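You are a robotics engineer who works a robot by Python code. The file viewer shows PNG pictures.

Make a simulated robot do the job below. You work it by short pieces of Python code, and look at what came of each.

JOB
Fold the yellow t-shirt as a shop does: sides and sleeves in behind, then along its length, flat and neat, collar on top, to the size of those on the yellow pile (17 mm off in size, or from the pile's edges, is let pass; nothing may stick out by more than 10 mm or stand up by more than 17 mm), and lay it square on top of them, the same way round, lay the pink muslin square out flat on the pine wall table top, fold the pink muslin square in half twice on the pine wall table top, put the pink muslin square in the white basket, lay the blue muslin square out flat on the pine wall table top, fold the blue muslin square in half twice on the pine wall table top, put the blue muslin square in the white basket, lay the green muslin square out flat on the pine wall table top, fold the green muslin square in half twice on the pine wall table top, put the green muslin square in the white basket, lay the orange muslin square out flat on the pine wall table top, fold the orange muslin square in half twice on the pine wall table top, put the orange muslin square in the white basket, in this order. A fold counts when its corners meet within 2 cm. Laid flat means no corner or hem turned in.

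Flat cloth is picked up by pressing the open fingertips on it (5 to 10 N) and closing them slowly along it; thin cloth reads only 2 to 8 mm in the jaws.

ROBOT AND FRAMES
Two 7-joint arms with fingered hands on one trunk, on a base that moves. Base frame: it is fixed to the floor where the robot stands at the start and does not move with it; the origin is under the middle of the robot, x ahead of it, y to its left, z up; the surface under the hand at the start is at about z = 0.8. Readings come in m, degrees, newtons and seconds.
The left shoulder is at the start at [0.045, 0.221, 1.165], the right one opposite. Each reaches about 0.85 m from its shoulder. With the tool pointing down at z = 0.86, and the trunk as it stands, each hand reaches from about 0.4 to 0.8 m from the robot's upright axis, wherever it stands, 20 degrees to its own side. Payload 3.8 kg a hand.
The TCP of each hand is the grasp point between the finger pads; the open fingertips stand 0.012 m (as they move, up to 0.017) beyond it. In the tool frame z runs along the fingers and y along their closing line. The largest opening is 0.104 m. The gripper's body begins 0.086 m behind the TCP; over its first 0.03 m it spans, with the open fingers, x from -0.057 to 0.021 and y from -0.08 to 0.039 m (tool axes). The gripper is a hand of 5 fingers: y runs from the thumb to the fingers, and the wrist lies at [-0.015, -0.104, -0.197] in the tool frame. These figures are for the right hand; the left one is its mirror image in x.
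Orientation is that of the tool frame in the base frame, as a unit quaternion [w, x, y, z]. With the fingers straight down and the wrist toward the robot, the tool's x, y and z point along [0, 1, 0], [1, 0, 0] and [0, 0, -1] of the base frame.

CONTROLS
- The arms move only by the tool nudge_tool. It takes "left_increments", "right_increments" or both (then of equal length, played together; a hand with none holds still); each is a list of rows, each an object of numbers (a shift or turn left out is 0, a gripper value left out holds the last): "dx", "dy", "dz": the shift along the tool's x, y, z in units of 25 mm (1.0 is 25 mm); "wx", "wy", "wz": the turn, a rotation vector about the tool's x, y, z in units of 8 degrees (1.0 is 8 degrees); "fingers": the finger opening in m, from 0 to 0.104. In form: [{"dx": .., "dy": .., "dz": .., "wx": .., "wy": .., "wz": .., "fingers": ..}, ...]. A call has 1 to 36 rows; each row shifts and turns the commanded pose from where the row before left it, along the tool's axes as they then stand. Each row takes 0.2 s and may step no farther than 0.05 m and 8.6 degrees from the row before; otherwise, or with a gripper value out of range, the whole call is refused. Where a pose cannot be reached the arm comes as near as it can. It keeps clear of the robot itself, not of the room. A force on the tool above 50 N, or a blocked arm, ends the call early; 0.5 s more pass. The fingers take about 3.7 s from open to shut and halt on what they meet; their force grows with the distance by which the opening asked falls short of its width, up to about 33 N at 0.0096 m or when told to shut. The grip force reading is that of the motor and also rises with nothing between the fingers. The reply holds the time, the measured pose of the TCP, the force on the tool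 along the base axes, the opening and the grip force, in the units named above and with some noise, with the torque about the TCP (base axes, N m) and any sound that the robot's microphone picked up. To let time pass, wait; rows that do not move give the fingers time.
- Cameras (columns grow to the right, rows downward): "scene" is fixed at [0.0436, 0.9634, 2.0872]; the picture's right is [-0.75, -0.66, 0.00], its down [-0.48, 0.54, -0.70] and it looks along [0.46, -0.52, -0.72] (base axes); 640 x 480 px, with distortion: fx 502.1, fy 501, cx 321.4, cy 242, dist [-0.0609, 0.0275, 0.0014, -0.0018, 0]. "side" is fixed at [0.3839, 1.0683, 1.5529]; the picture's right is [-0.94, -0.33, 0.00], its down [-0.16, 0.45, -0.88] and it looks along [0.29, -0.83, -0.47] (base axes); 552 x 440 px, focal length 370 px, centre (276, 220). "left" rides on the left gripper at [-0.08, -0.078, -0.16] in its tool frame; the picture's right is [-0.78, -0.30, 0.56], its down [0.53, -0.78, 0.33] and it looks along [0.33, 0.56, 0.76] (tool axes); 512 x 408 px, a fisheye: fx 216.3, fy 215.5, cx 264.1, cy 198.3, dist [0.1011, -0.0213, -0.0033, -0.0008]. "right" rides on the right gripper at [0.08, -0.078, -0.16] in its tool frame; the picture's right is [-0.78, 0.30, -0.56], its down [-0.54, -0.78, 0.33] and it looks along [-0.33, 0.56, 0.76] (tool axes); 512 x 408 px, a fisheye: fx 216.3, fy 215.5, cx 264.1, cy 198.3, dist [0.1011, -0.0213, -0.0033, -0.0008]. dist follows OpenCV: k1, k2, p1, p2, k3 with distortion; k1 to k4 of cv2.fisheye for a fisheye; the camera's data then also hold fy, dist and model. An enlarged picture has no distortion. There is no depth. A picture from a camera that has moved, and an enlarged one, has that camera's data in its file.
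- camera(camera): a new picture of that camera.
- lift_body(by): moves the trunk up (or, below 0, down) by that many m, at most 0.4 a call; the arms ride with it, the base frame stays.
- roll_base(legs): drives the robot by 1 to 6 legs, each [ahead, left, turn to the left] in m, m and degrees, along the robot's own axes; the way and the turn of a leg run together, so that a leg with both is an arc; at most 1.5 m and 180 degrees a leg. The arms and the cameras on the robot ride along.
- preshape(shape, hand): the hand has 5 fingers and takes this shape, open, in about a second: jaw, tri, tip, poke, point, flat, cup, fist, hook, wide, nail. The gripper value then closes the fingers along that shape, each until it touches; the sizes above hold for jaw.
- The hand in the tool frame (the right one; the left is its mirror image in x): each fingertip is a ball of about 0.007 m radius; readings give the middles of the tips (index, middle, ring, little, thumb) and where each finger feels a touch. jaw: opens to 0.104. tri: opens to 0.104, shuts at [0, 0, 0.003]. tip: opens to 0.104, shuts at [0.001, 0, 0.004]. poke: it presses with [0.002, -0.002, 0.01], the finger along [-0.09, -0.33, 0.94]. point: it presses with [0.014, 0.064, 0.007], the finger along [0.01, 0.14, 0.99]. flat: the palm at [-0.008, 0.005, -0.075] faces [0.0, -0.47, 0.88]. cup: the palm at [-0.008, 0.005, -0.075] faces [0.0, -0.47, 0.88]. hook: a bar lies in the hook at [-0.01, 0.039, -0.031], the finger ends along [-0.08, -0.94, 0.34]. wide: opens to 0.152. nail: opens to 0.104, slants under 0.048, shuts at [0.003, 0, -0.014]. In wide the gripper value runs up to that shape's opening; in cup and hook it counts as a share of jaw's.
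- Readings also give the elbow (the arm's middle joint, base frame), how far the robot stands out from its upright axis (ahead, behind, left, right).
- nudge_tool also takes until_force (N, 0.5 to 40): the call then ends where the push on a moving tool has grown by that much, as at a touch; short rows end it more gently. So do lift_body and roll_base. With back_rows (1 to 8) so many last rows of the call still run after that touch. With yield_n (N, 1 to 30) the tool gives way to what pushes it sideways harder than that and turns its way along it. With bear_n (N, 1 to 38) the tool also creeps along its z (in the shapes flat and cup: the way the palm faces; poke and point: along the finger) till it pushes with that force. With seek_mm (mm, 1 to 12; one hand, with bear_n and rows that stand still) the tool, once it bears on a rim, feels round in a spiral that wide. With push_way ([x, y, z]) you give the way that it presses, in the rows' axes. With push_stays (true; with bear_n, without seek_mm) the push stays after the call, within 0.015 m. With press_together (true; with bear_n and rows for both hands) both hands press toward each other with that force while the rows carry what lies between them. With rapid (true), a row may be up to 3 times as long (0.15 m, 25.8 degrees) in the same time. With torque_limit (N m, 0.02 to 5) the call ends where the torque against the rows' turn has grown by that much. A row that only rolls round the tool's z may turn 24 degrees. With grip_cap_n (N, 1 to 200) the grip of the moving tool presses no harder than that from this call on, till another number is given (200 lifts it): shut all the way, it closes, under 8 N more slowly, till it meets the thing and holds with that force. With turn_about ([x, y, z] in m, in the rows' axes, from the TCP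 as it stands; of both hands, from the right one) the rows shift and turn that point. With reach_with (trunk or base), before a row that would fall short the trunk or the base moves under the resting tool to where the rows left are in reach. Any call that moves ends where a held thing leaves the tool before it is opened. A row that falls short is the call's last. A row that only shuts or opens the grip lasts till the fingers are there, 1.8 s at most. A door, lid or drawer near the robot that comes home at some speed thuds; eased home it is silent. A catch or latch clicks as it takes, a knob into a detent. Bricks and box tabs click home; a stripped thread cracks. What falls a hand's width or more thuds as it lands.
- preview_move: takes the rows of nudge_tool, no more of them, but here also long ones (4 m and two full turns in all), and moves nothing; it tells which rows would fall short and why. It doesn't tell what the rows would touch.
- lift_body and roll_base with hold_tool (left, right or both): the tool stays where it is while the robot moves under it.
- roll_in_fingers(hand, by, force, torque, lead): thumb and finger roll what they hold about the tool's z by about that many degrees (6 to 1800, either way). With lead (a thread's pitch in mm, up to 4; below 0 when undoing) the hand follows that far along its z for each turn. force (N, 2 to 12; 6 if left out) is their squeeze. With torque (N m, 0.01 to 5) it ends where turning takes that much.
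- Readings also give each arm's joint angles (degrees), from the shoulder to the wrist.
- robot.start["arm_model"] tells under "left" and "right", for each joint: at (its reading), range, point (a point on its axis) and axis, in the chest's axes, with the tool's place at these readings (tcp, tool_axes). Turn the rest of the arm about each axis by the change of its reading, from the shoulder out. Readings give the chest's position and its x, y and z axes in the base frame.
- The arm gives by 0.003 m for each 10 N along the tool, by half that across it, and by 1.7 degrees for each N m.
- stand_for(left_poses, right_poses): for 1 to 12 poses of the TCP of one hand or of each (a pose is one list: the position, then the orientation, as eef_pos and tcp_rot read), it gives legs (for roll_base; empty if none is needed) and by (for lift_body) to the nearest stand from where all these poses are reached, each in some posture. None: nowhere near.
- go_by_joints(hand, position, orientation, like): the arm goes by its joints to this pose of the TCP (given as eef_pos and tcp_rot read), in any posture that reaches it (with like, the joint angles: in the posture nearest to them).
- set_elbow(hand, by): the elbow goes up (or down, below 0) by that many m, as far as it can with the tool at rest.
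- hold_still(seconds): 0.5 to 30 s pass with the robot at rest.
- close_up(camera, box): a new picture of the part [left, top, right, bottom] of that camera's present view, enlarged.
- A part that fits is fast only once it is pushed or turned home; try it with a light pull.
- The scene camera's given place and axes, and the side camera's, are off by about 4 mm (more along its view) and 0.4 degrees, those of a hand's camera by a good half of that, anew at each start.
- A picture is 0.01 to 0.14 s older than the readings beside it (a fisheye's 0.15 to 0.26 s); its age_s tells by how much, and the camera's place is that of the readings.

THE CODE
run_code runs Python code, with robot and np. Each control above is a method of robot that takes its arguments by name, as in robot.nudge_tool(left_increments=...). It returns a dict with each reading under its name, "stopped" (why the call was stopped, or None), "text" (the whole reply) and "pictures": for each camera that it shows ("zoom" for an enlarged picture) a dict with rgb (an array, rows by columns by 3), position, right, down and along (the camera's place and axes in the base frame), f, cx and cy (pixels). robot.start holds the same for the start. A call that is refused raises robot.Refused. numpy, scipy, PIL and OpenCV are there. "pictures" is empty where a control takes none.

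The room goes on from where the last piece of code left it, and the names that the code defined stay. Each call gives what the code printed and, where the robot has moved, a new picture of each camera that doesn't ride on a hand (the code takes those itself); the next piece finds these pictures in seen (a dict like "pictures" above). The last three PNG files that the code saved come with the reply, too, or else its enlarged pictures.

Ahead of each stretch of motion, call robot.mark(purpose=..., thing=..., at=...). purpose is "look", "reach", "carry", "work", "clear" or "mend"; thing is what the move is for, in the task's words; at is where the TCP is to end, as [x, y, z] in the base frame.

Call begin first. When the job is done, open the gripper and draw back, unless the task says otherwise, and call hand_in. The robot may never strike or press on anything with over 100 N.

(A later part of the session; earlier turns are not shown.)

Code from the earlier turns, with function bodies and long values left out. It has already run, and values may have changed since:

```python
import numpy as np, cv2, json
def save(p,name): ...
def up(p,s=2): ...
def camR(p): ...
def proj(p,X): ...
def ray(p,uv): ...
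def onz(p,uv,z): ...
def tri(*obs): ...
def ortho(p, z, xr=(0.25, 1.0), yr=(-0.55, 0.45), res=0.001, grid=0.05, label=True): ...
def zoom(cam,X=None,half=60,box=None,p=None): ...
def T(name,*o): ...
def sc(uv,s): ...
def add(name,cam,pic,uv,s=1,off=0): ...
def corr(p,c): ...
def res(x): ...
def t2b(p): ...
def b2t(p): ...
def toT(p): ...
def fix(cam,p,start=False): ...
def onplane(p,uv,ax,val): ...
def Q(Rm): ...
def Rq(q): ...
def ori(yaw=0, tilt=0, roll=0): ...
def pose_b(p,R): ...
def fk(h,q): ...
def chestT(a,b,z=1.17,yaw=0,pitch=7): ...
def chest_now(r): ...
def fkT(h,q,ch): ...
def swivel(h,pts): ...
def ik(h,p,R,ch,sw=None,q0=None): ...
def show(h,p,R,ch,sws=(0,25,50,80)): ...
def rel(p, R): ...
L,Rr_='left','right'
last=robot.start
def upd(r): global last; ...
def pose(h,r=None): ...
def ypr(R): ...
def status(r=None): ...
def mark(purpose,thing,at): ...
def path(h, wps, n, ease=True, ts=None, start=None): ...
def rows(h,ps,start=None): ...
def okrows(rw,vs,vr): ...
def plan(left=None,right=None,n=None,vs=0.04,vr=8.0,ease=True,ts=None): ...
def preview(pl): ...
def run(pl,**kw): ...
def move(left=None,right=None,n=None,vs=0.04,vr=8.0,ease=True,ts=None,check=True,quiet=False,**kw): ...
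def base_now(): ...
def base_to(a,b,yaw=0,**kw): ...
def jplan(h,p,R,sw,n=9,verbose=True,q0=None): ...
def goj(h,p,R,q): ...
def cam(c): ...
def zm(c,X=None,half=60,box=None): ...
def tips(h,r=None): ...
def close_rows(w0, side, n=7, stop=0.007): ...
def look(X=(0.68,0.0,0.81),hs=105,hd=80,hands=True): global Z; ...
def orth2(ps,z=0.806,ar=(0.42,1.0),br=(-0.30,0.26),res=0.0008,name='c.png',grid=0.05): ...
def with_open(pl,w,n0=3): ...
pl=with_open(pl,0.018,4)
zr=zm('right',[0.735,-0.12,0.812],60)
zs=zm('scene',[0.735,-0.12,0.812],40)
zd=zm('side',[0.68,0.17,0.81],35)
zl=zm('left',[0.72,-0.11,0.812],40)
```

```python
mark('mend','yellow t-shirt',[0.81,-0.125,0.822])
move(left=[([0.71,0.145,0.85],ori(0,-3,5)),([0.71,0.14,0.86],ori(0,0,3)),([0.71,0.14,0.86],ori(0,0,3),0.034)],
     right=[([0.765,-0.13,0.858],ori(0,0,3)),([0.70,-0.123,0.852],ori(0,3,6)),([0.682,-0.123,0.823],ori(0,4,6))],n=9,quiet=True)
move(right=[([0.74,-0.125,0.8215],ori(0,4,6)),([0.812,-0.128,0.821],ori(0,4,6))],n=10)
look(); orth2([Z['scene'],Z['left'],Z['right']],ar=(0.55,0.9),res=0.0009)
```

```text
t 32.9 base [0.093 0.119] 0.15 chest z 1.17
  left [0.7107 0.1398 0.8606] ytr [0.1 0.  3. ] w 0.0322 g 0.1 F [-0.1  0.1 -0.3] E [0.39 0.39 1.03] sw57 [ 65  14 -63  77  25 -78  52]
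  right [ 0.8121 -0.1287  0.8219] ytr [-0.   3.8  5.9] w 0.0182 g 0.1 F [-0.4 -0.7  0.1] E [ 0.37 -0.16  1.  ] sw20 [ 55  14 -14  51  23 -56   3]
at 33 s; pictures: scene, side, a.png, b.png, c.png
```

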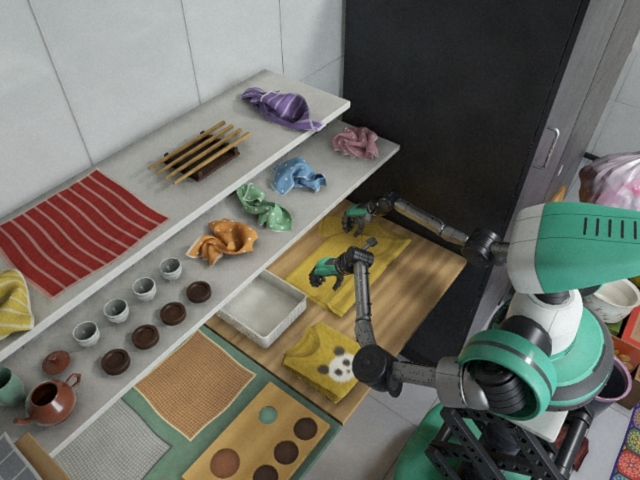

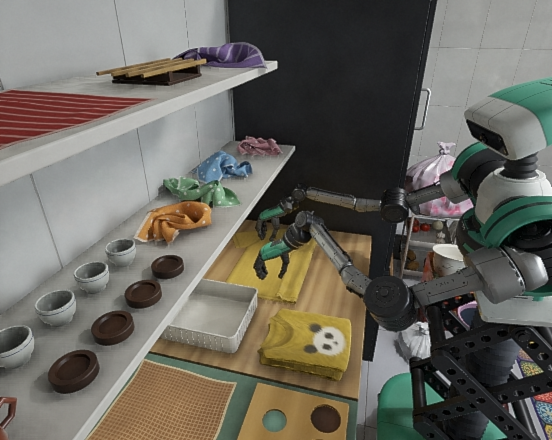

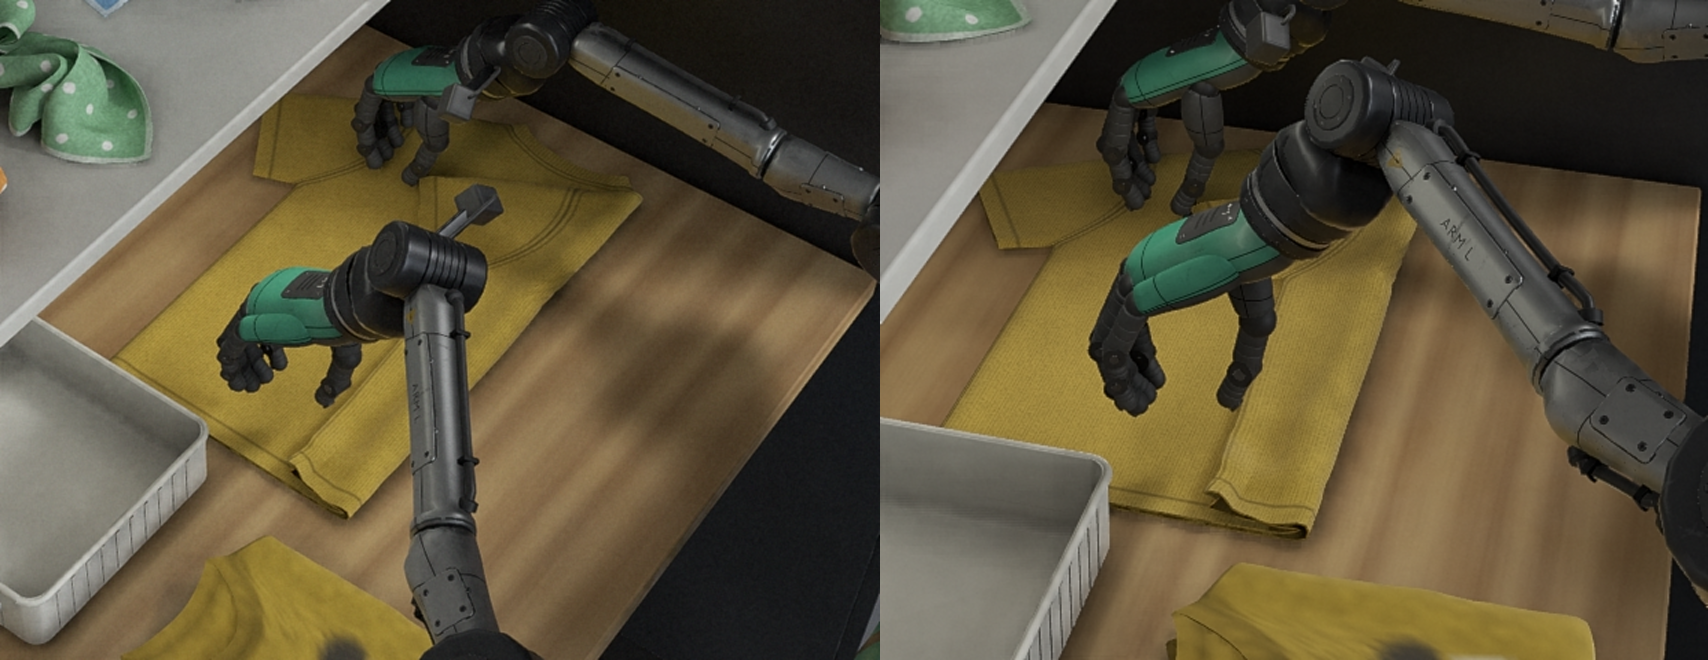

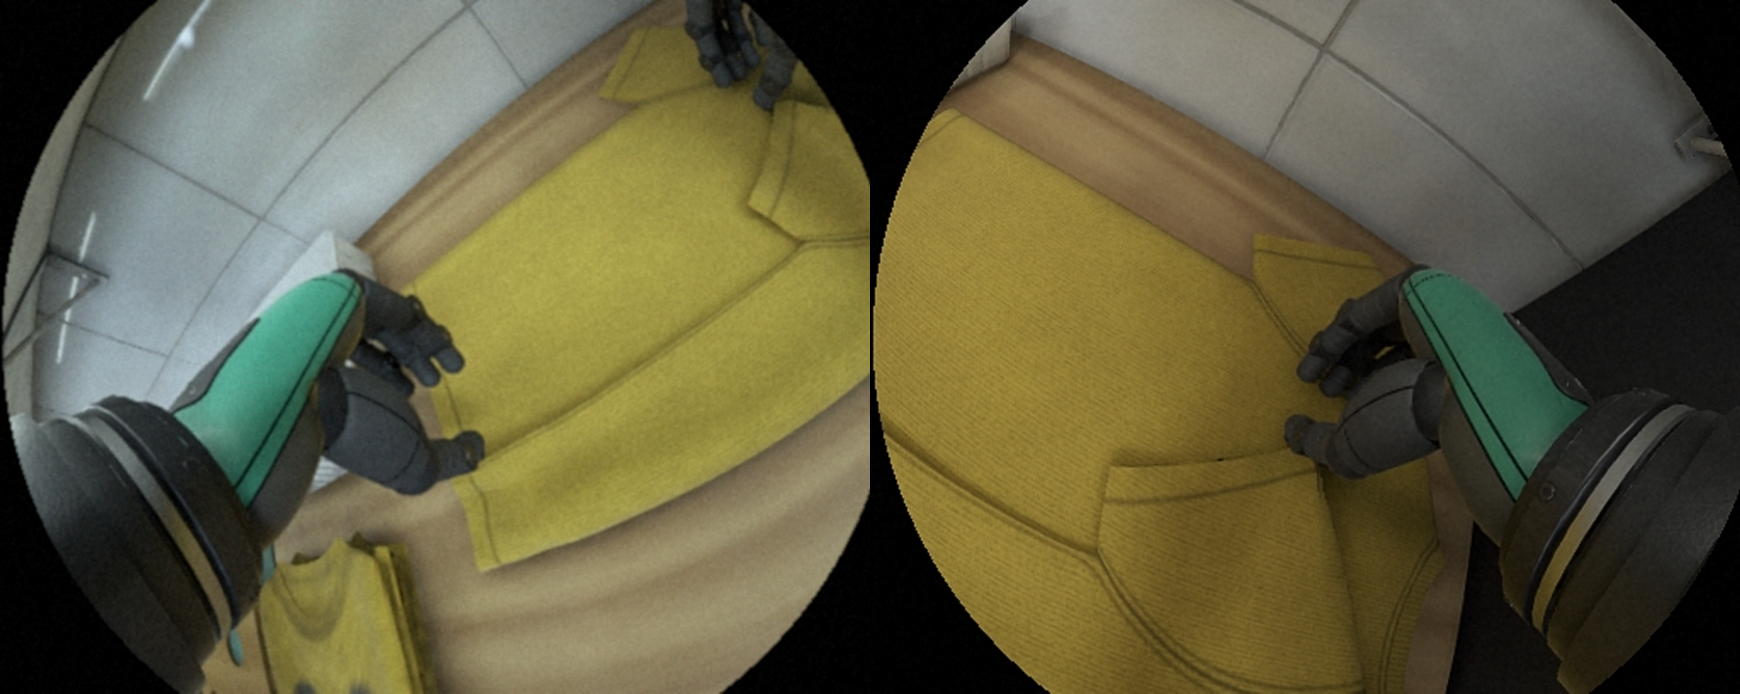

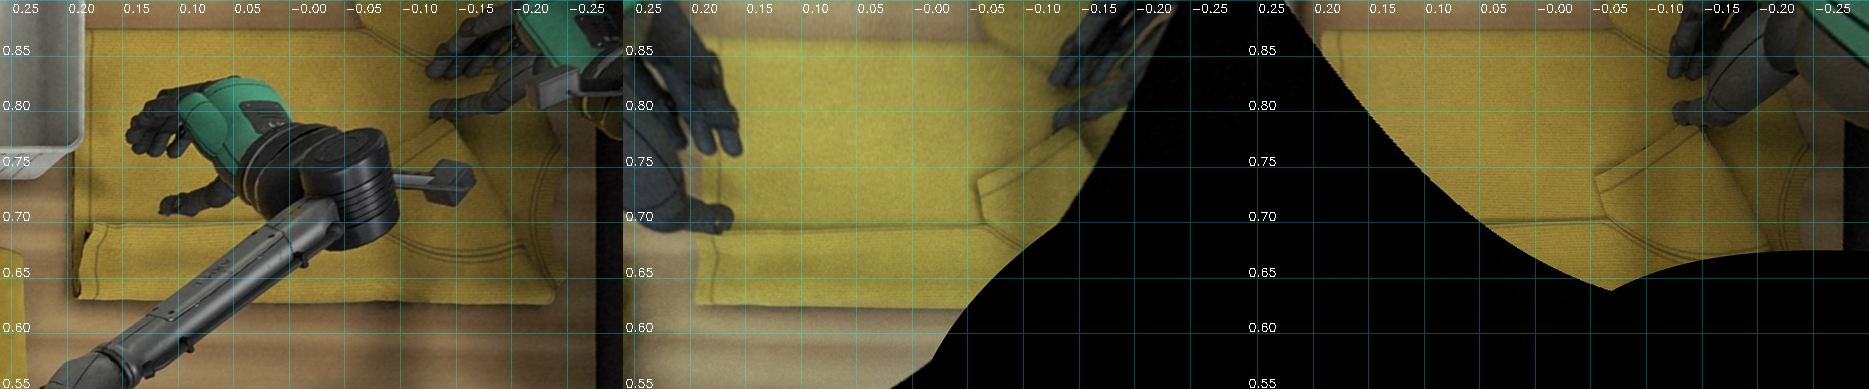

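```python
mark('reach','yellow t-shirt',[0.935,-0.137,0.82])
move(left=[([0.72,0.145,0.85],ori(0,0,3),0.034)],right=[([0.795,-0.132,0.848],ori(0,2,0),0.036)],n=4,quiet=True)
base_to(0.213,0.119,0)
zl=zm('left',[0.86,0.16,0.81],80); zr=zm('right',[0.94,-0.135,0.81],80)
save(np.hstack([up(zl,1.6),up(zr,1.6)]),'a.png')
save(np.hstack([ortho(zl,0.804,(0.78,1.0),(0.05,0.25),0.0003,0.02),ortho(zr,0.804,(0.78,1.0),(-0.22,-0.02),0.0003,0.02)]),'b.png')
```

```text
t 36.2 base [0.21 0.12] -0.45 chest z 1.17
  left [0.8423 0.1419 0.8491] ytr [-0.1  0.   3. ] w 0.0325 g 0.1 F [0.1 0.1 0. ] E [0.51 0.38 1.02] sw57 [ 65  14 -63  74  25 -75  51]
  right [ 0.9159 -0.1359  0.8475] ytr [-0.5  2.4 -0.1] w 0.036 g 0.1 F [-0.1 -0.3 -0.2] E [ 0.48 -0.17  0.99] sw23 [ 53  15 -16  61  18 -64   7]
at 36 s; pictures: scene, side, a.png, b.png
```

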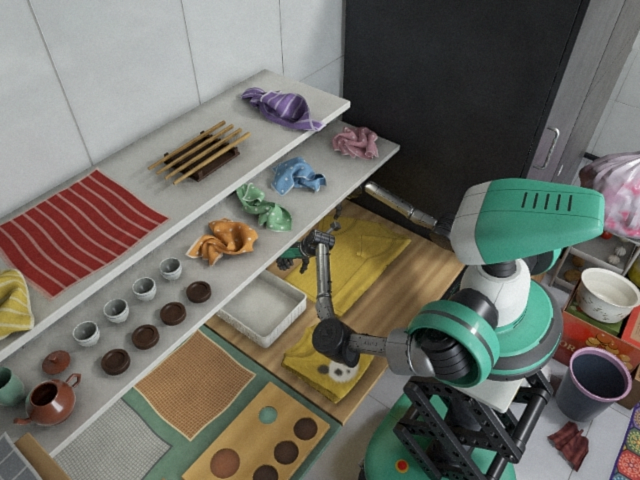

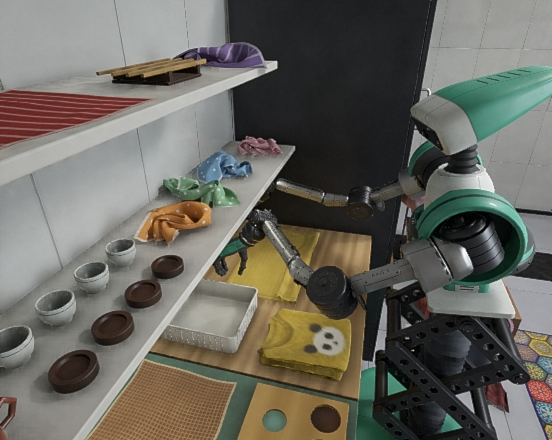

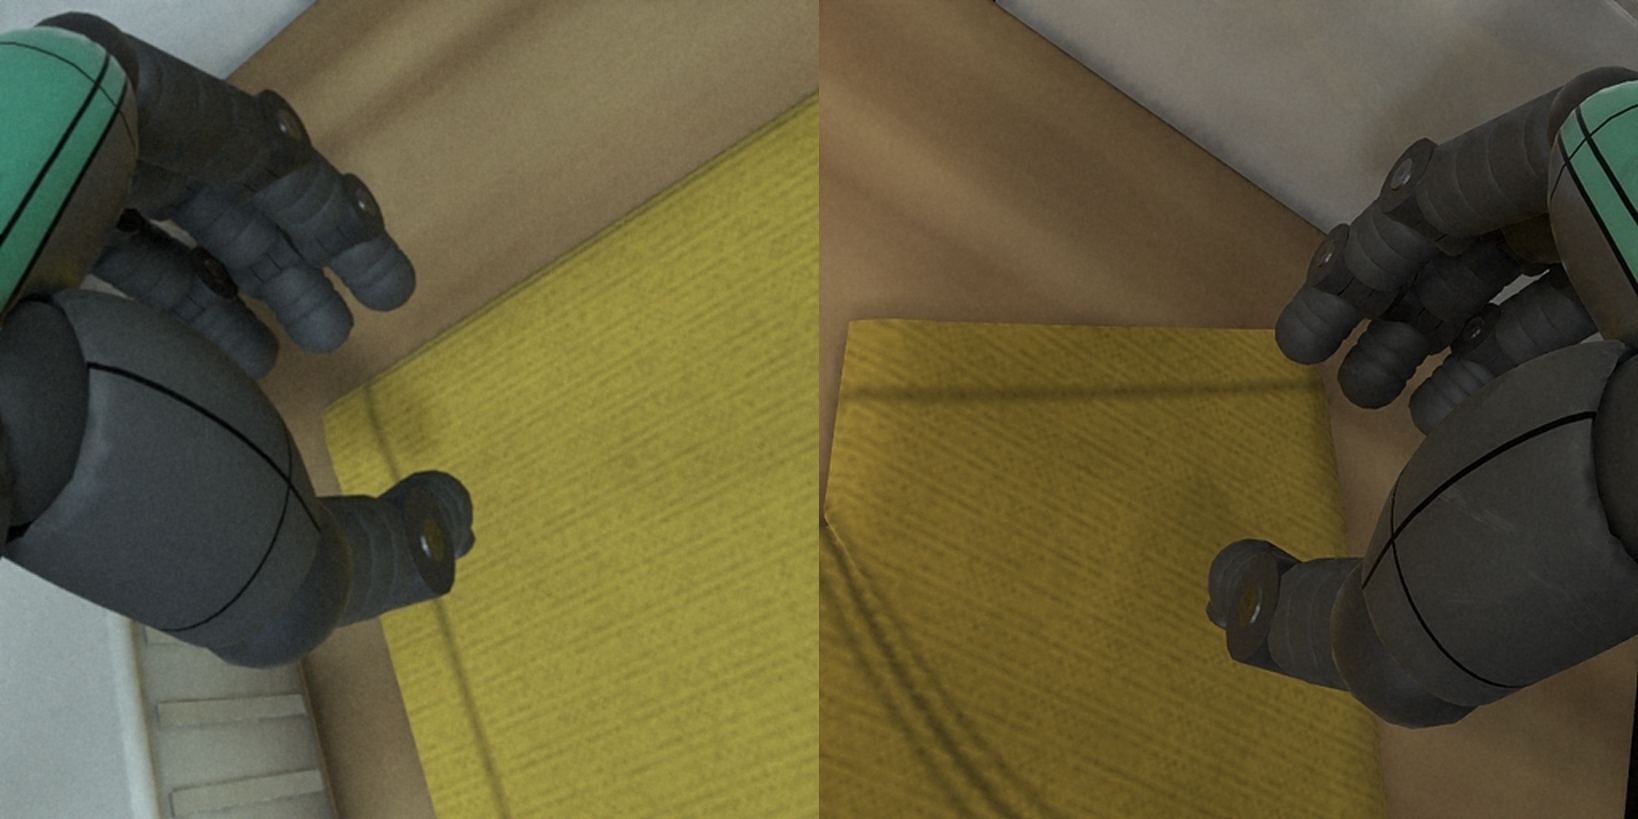

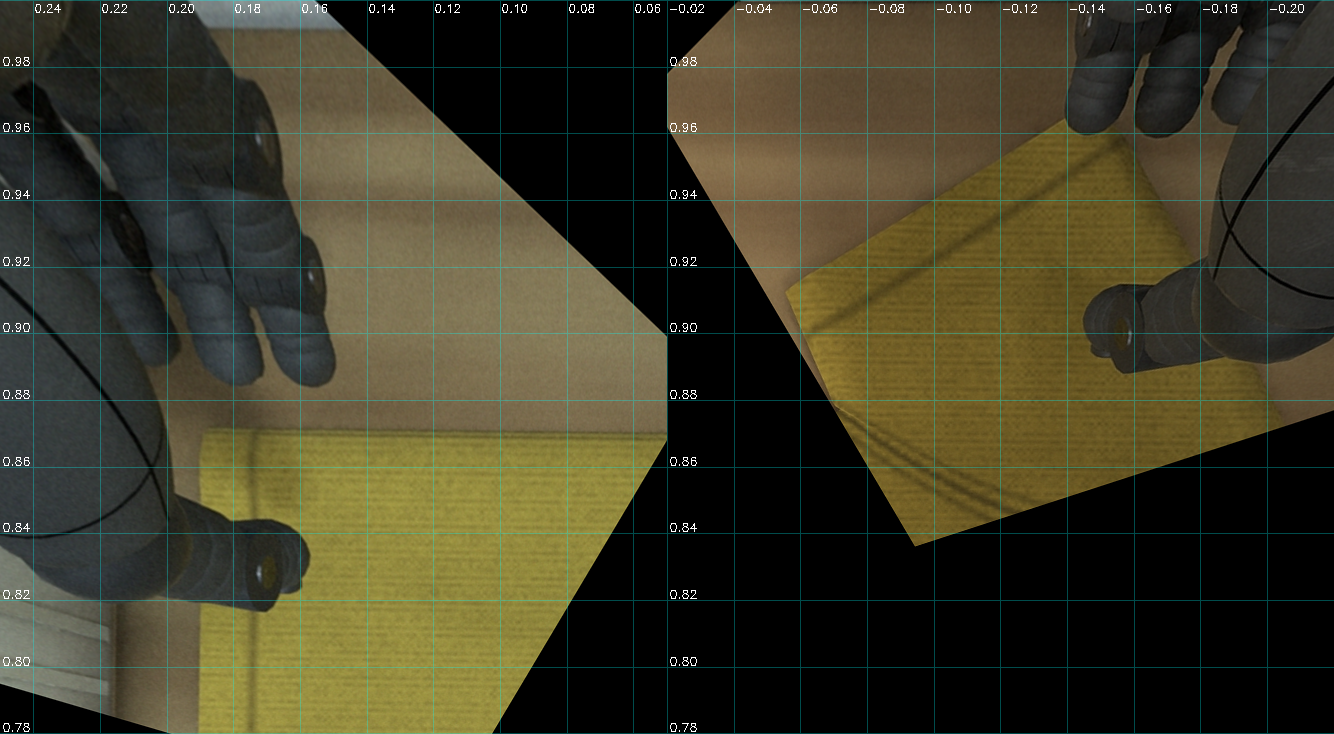

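```python
mark('reach','yellow t-shirt',[0.929,-0.137,0.815])
pl=plan(left=[([0.842,0.150,0.825],ori(0,0.8,2)),([0.842,0.150,0.817],ori(0,0.8,2))],right=[([0.929,-0.137,0.827],ori(0,1.0)),([0.929,-0.137,0.819],ori(0,1.0))],n=5)
run(pl)
r=run({'left_increments':[{}]*4,'right_increments':[{}]*4},bear_n=7); status()
mark('work','yellow t-shirt',[0.915,-0.137,0.815])
r=run({'left_increments':close_rows(0.034,-1),'right_increments':close_rows(0.036,-1)},bear_n=6,grip_cap_n=14); status()
print([ (k,v) for k,v in r.items() if 'touch' in k or 'feel' in k or 'tips' in k])
def handzoom(half=70,name='a.png'):
    global zl,zr
    zl=zm('left',pose(L)[0],half); zr=zm('right',pose(Rr_)[0],half)
    save(np.hstack([up(zl,1.5),up(zr,1.5)]),name)
handzoom(name='h.png')
```

```text
t 38.8 base [0.21 0.12] -0.45 chest z 1.171
  left [0.8413 0.1499 0.8107] ytr [-0.   1.   1.8] w 0.0329 g 0.1 F [-0.3  0.1  7.5] E [0.5  0.39 1.01] sw56 [ 61  15 -63  72  22 -69  52]
  right [ 0.9281 -0.1375  0.8143] ytr [ 0.1  1.3 -0.1] w 0.0371 g 0.1 F [-0.4 -0.8  5.7] E [ 0.49 -0.16  1.  ] sw21 [ 57  13 -16  48  19 -58   4]
t 41.3 base [0.21 0.12] -0.45 chest z 1.171
  left [0.8282 0.1496 0.8092] ytr [-0.2  1.4  1.7] w 0.0123 g 14.0 F [ 1.3 -0.7  6.2] E [0.49 0.4  1.  ] sw56 [ 60  17 -64  76  21 -70  54]
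  right [ 0.9146 -0.1372  0.813 ] ytr [-0.1  1.7  0. ] w 0.0098 g 13.7 F [ 0.7 -1.1  7. ] E [ 0.48 -0.17  0.99] sw22 [ 53  14 -16  55  18 -60   5]
[('left_fingertips', [[-0.0055, 0.0123, 0.0031], [0.0119, 0.0093, 0.002], [0.0273, 0.0083, -0.0007], [0.0431, 0.0089, -0.0126], [-0.0017, -0.0026, -0.0007]]), ('right_fingertips', [[0.0065, 0.0113, 0.0024], [-0.0108, 0.0087, 0.0027], [-0.0272, 0.0085, 0.0001], [-0.0431, 0.0095, -0.0125], [0.0016, -0.0012, 0.0002]])]
at 41 s; pictures: scene, side, h.png
```

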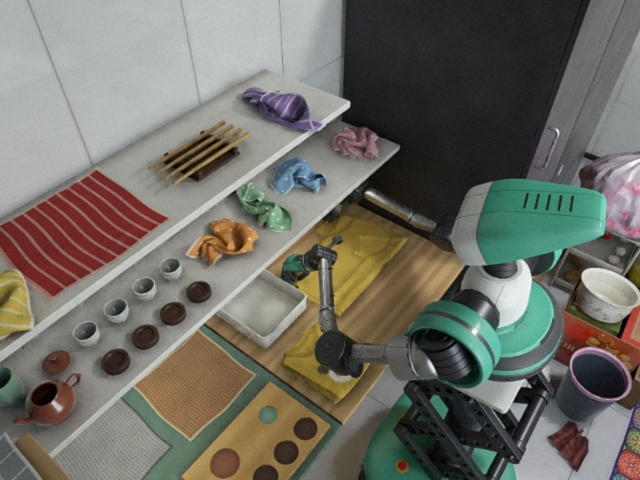

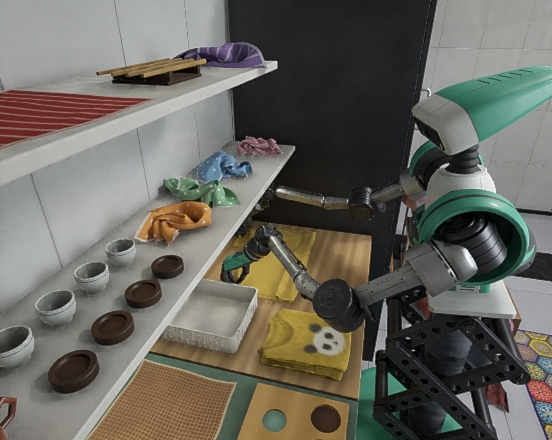

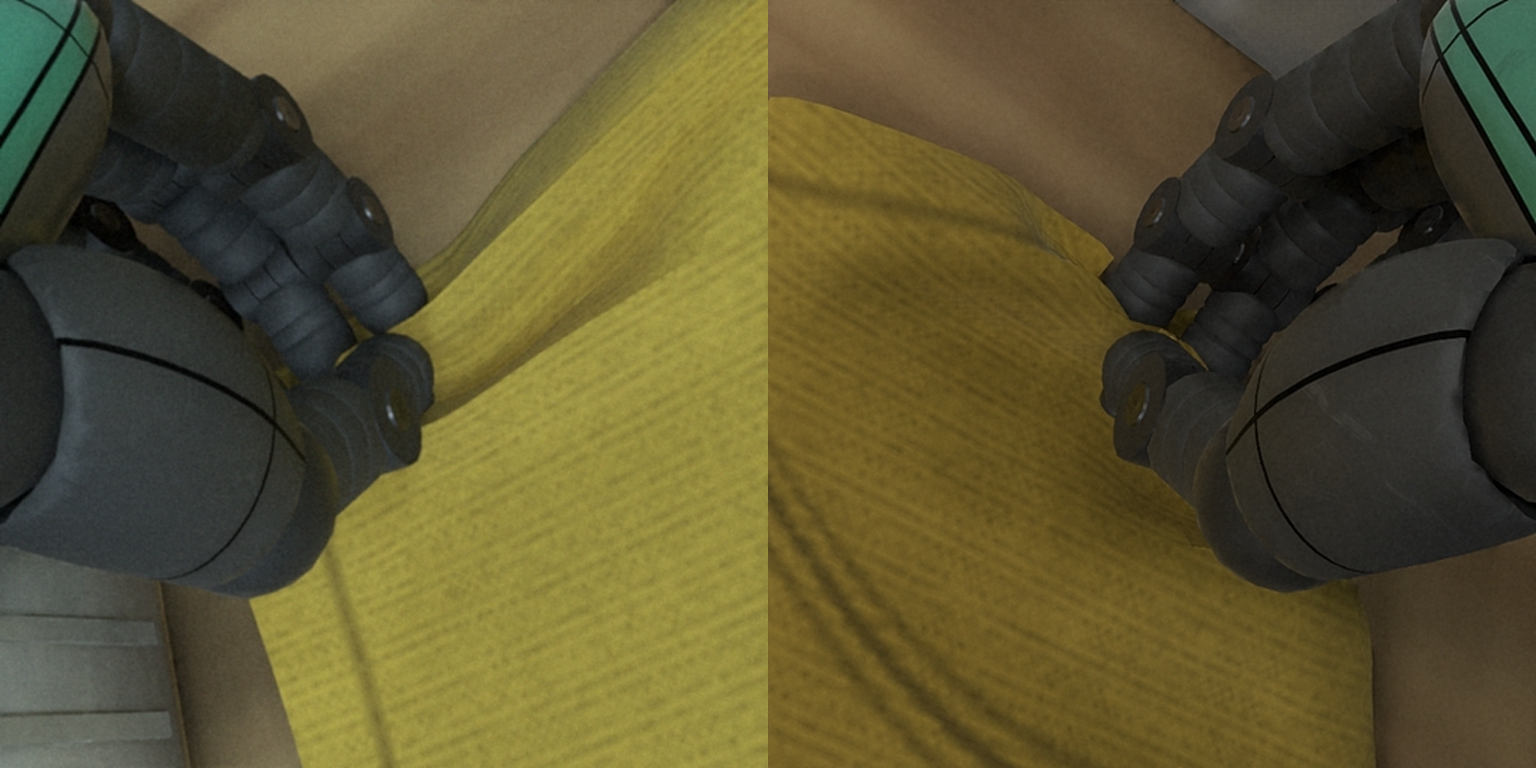

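```python
look(); orth2([Z['scene'],Z['side'],Z['right']],ar=(0.55,0.95),res=0.0009)
```

```text
at 41 s; pictures: a.png, b.png, c.png
```

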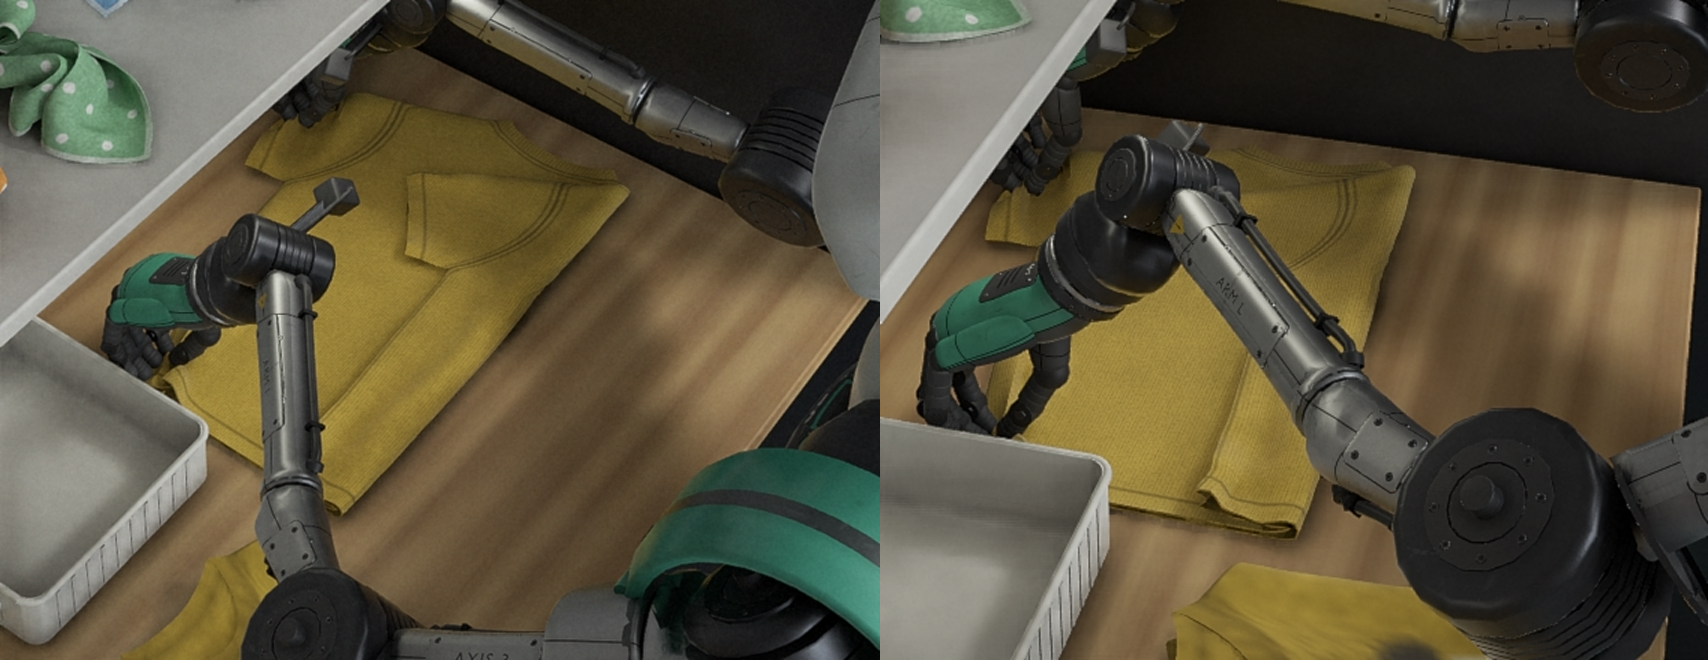

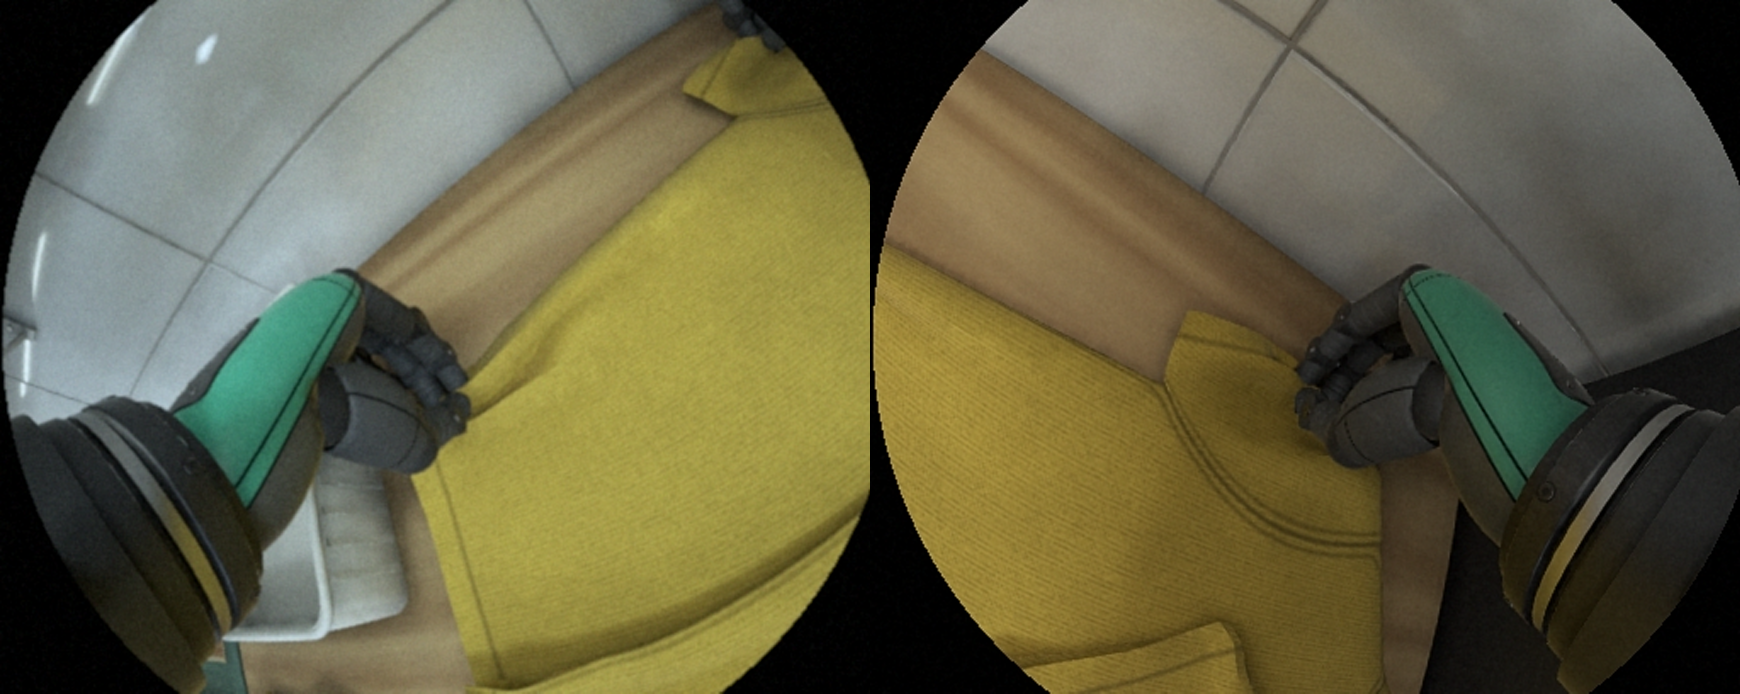

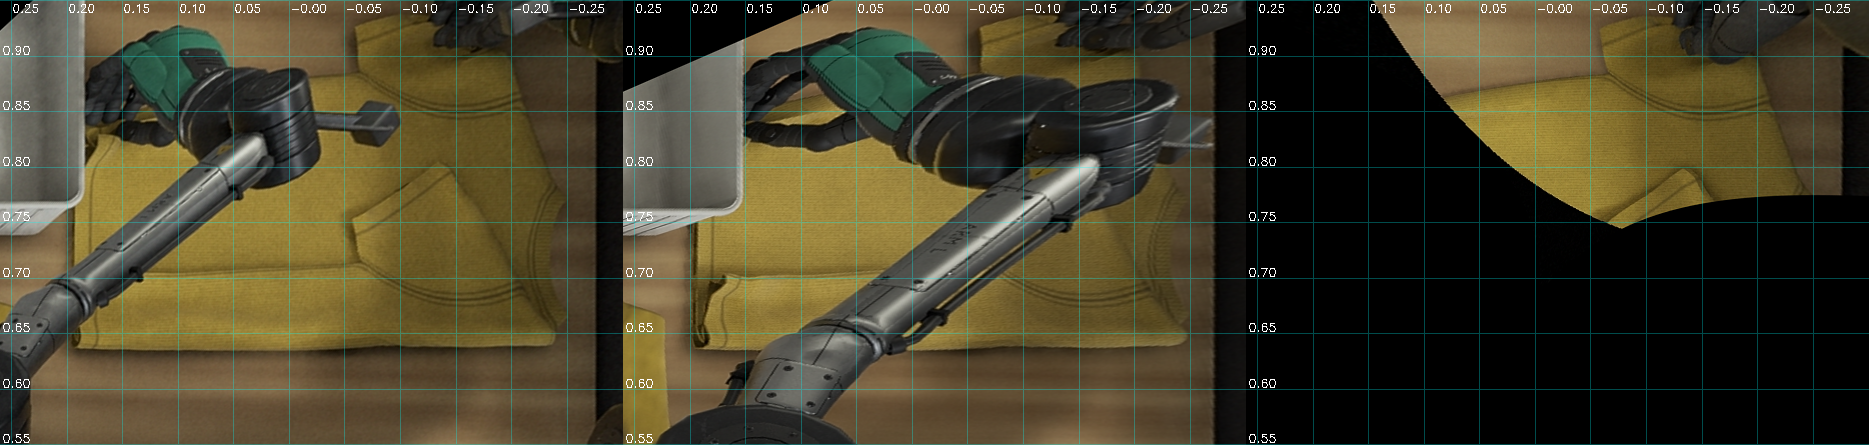

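```python
def cmd_pose(h):
    p,R=pose(h); F=b2t(last[h+'_force'])
    return (p-np.array([0,0,0.00055*F[2]]) if F[2]>3 else p),R
def path(h,wps,n,ease=True,ts=None,start=None,_p=path): return _p(h,wps,n,ease,ts,start or cmd_pose(h))
def rows(h,ps,start=None,_r=rows): return _r(h,ps,start or cmd_pose(h))
mark('work','yellow t-shirt',[0.716,-0.137,0.833])
move(left=[([0.823,0.150,0.825],ori(0,4,2)),([0.808,0.150,0.835],ori(0,14,2)),([0.792,0.150,0.832],ori(0,24,2)),([0.780,0.150,0.825],ori(0,30,2))],
     right=[([0.897,-0.137,0.857],ori(0,4)),([0.825,-0.137,0.893],ori(0,12)),([0.755,-0.137,0.870],ori(0,21)),([0.718,-0.137,0.834],ori(0,26))],ts=[0.25,0.52,0.8,1],n=16)
look(); orth2([Z['scene'],Z['left'],Z['right']],ar=(0.55,0.95),res=0.0009)
```

```text
t 45.1 base [0.21 0.12] -0.45 chest z 1.17
  left [0.7806 0.1503 0.8249] ytr [ 0.2 29.5  2.2] w 0.0028 g 13.9 F [-0.8  0.1  0.3] E [0.44 0.45 0.97] sw58 [ 48  28 -72 101 -18 -69  78]
  right [ 0.7178 -0.1368  0.8354] ytr [ 0.1 25.4  0.1] w 0.0049 g 13.9 F [-0.1 -0.3  0.3] E [ 0.22 -0.22  0.9 ] sw28 [ -5  24  -2 123   7 -47  19]
at 45 s; pictures: scene, side, a.png, b.png, c.png
```

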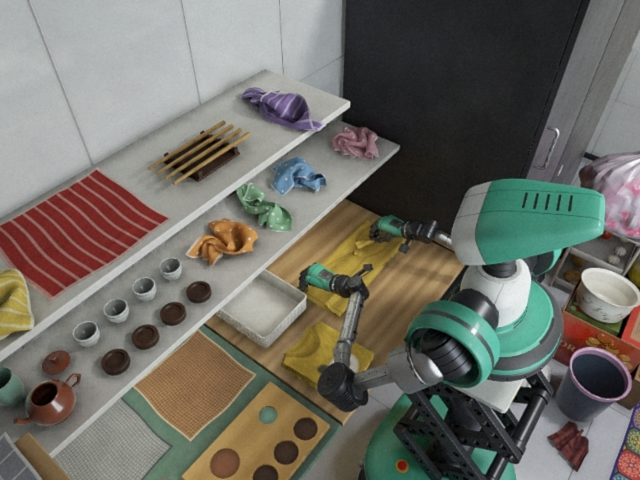

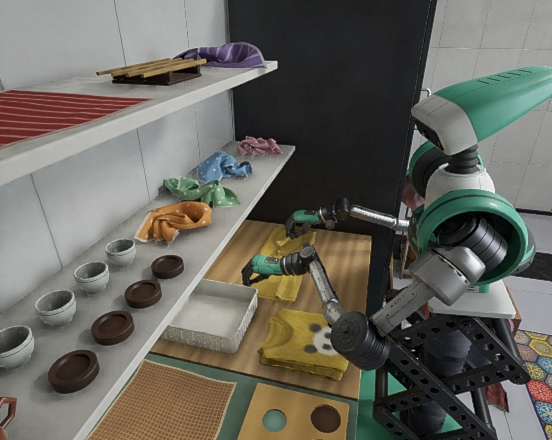

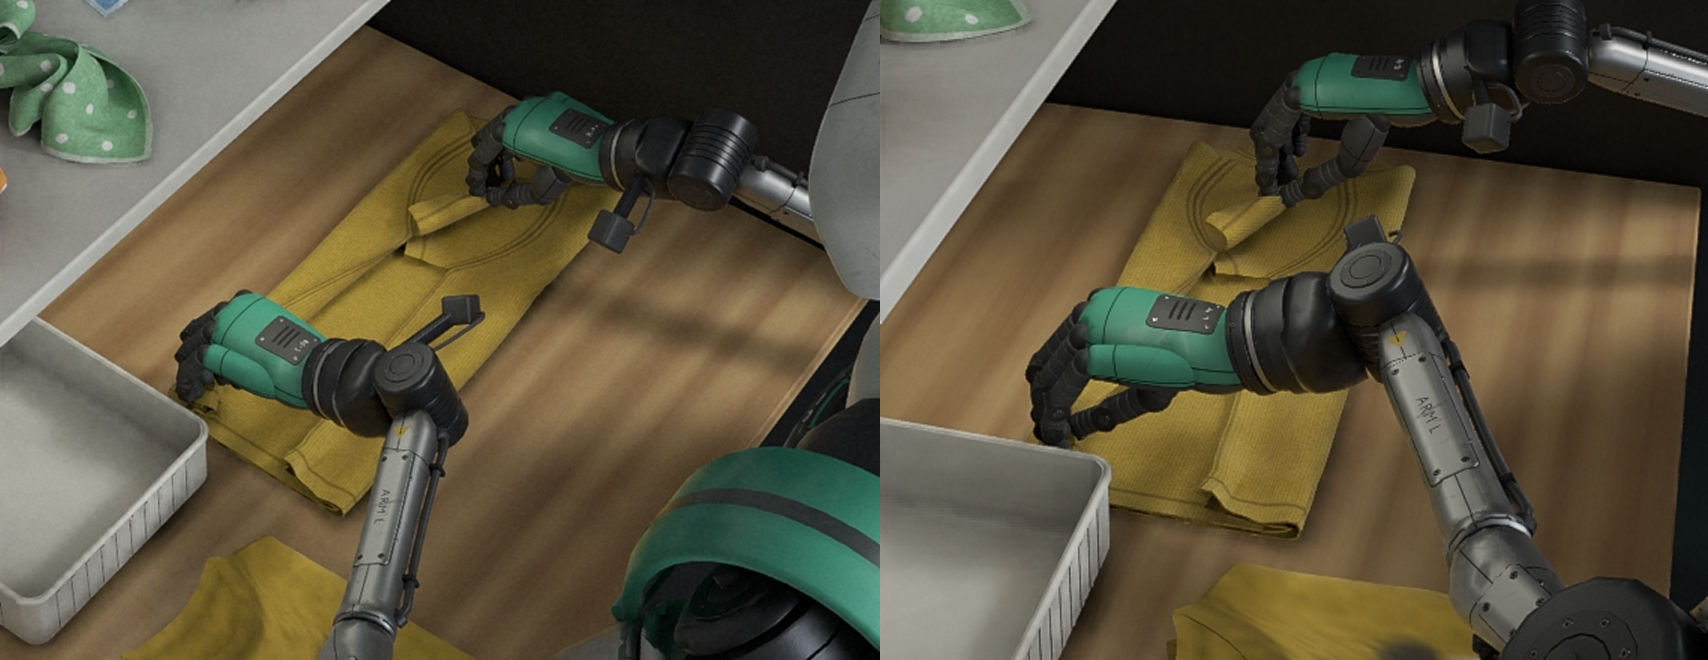

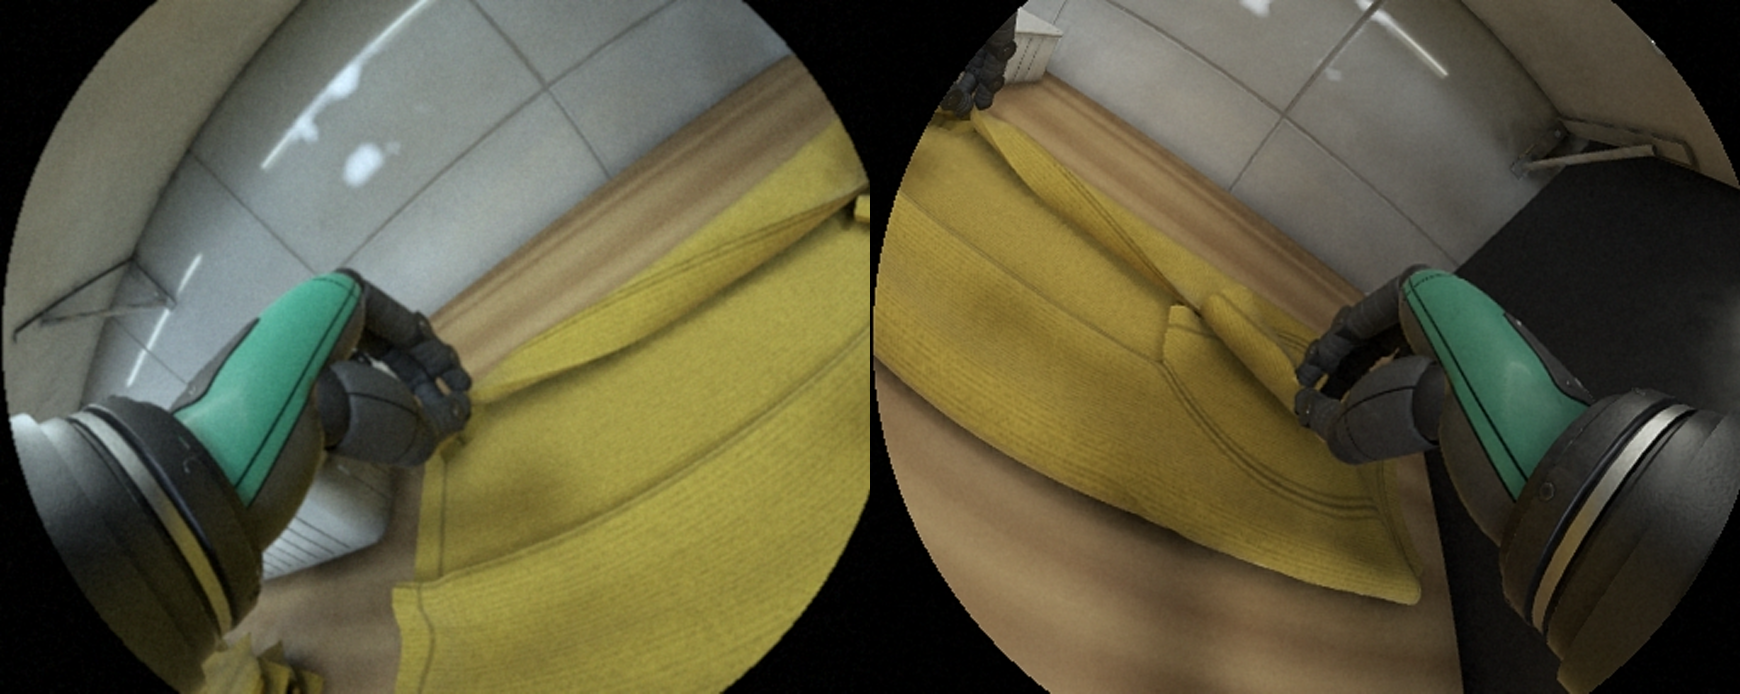

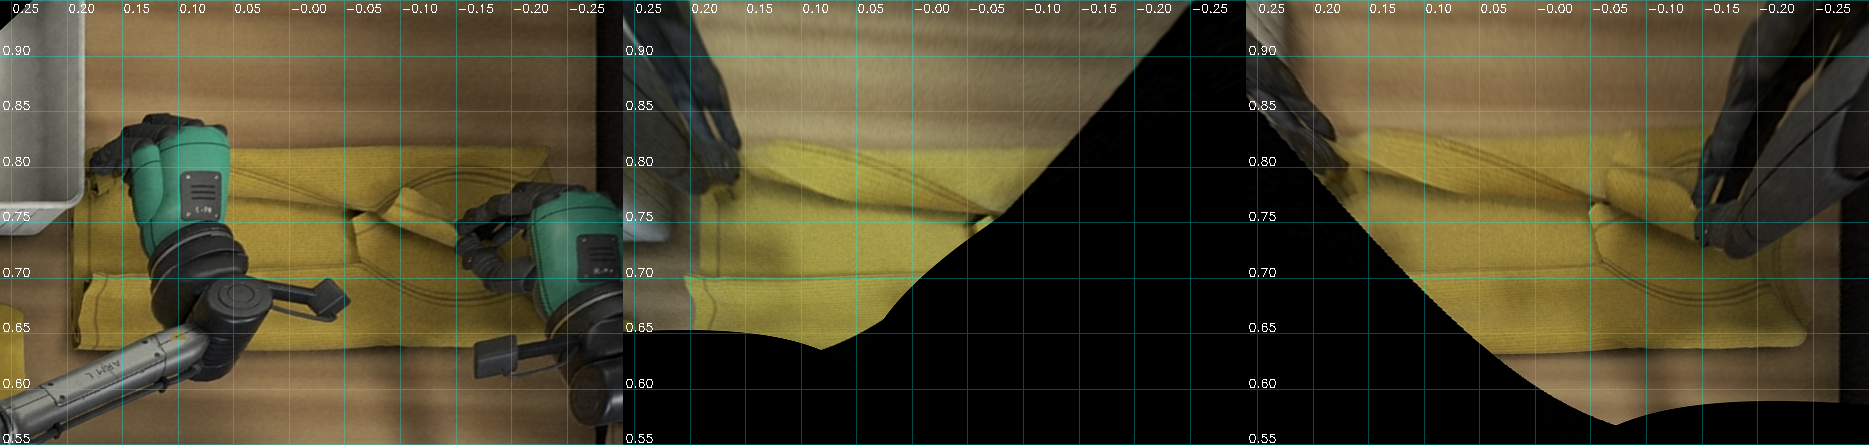

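```python
move(left=[([0.768,0.150,0.824],ori(0,30,2))],right=[([0.714,-0.137,0.833],ori(0,25))],n=3)
zs=zm('scene',[0.78,0.17,0.81],40); zd=zm('side',[0.74,-0.13,0.82],40)
save(np.hstack([cv2.resize(zs['rgb'],(880,660),interpolation=cv2.INTER_CUBIC),cv2.resize(zd['rgb'],(828,660),interpolation=cv2.INTER_CUBIC)]),'a.png')
handzoom(name='h.png')
```

```text
t 46.4 base [0.21 0.12] -0.45 chest z 1.17
  left [0.7674 0.1501 0.8231] ytr [ 0.2 30.1  2. ] w 0.0028 g 13.9 F [-0.8  0.1  0.3] E [0.43 0.46 0.96] sw57 [ 46  29 -72 104 -20 -70  79]
  right [ 0.7135 -0.1376  0.8328] ytr [ 0.1 24.9 -0.2] w 0.0049 g 14.7 F [-0.  -0.3  0.2] E [ 0.22 -0.22  0.9 ] sw28 [ -6  24  -1 123   7 -47  19]
at 46 s; pictures: scene, side, a.png, h.png
```

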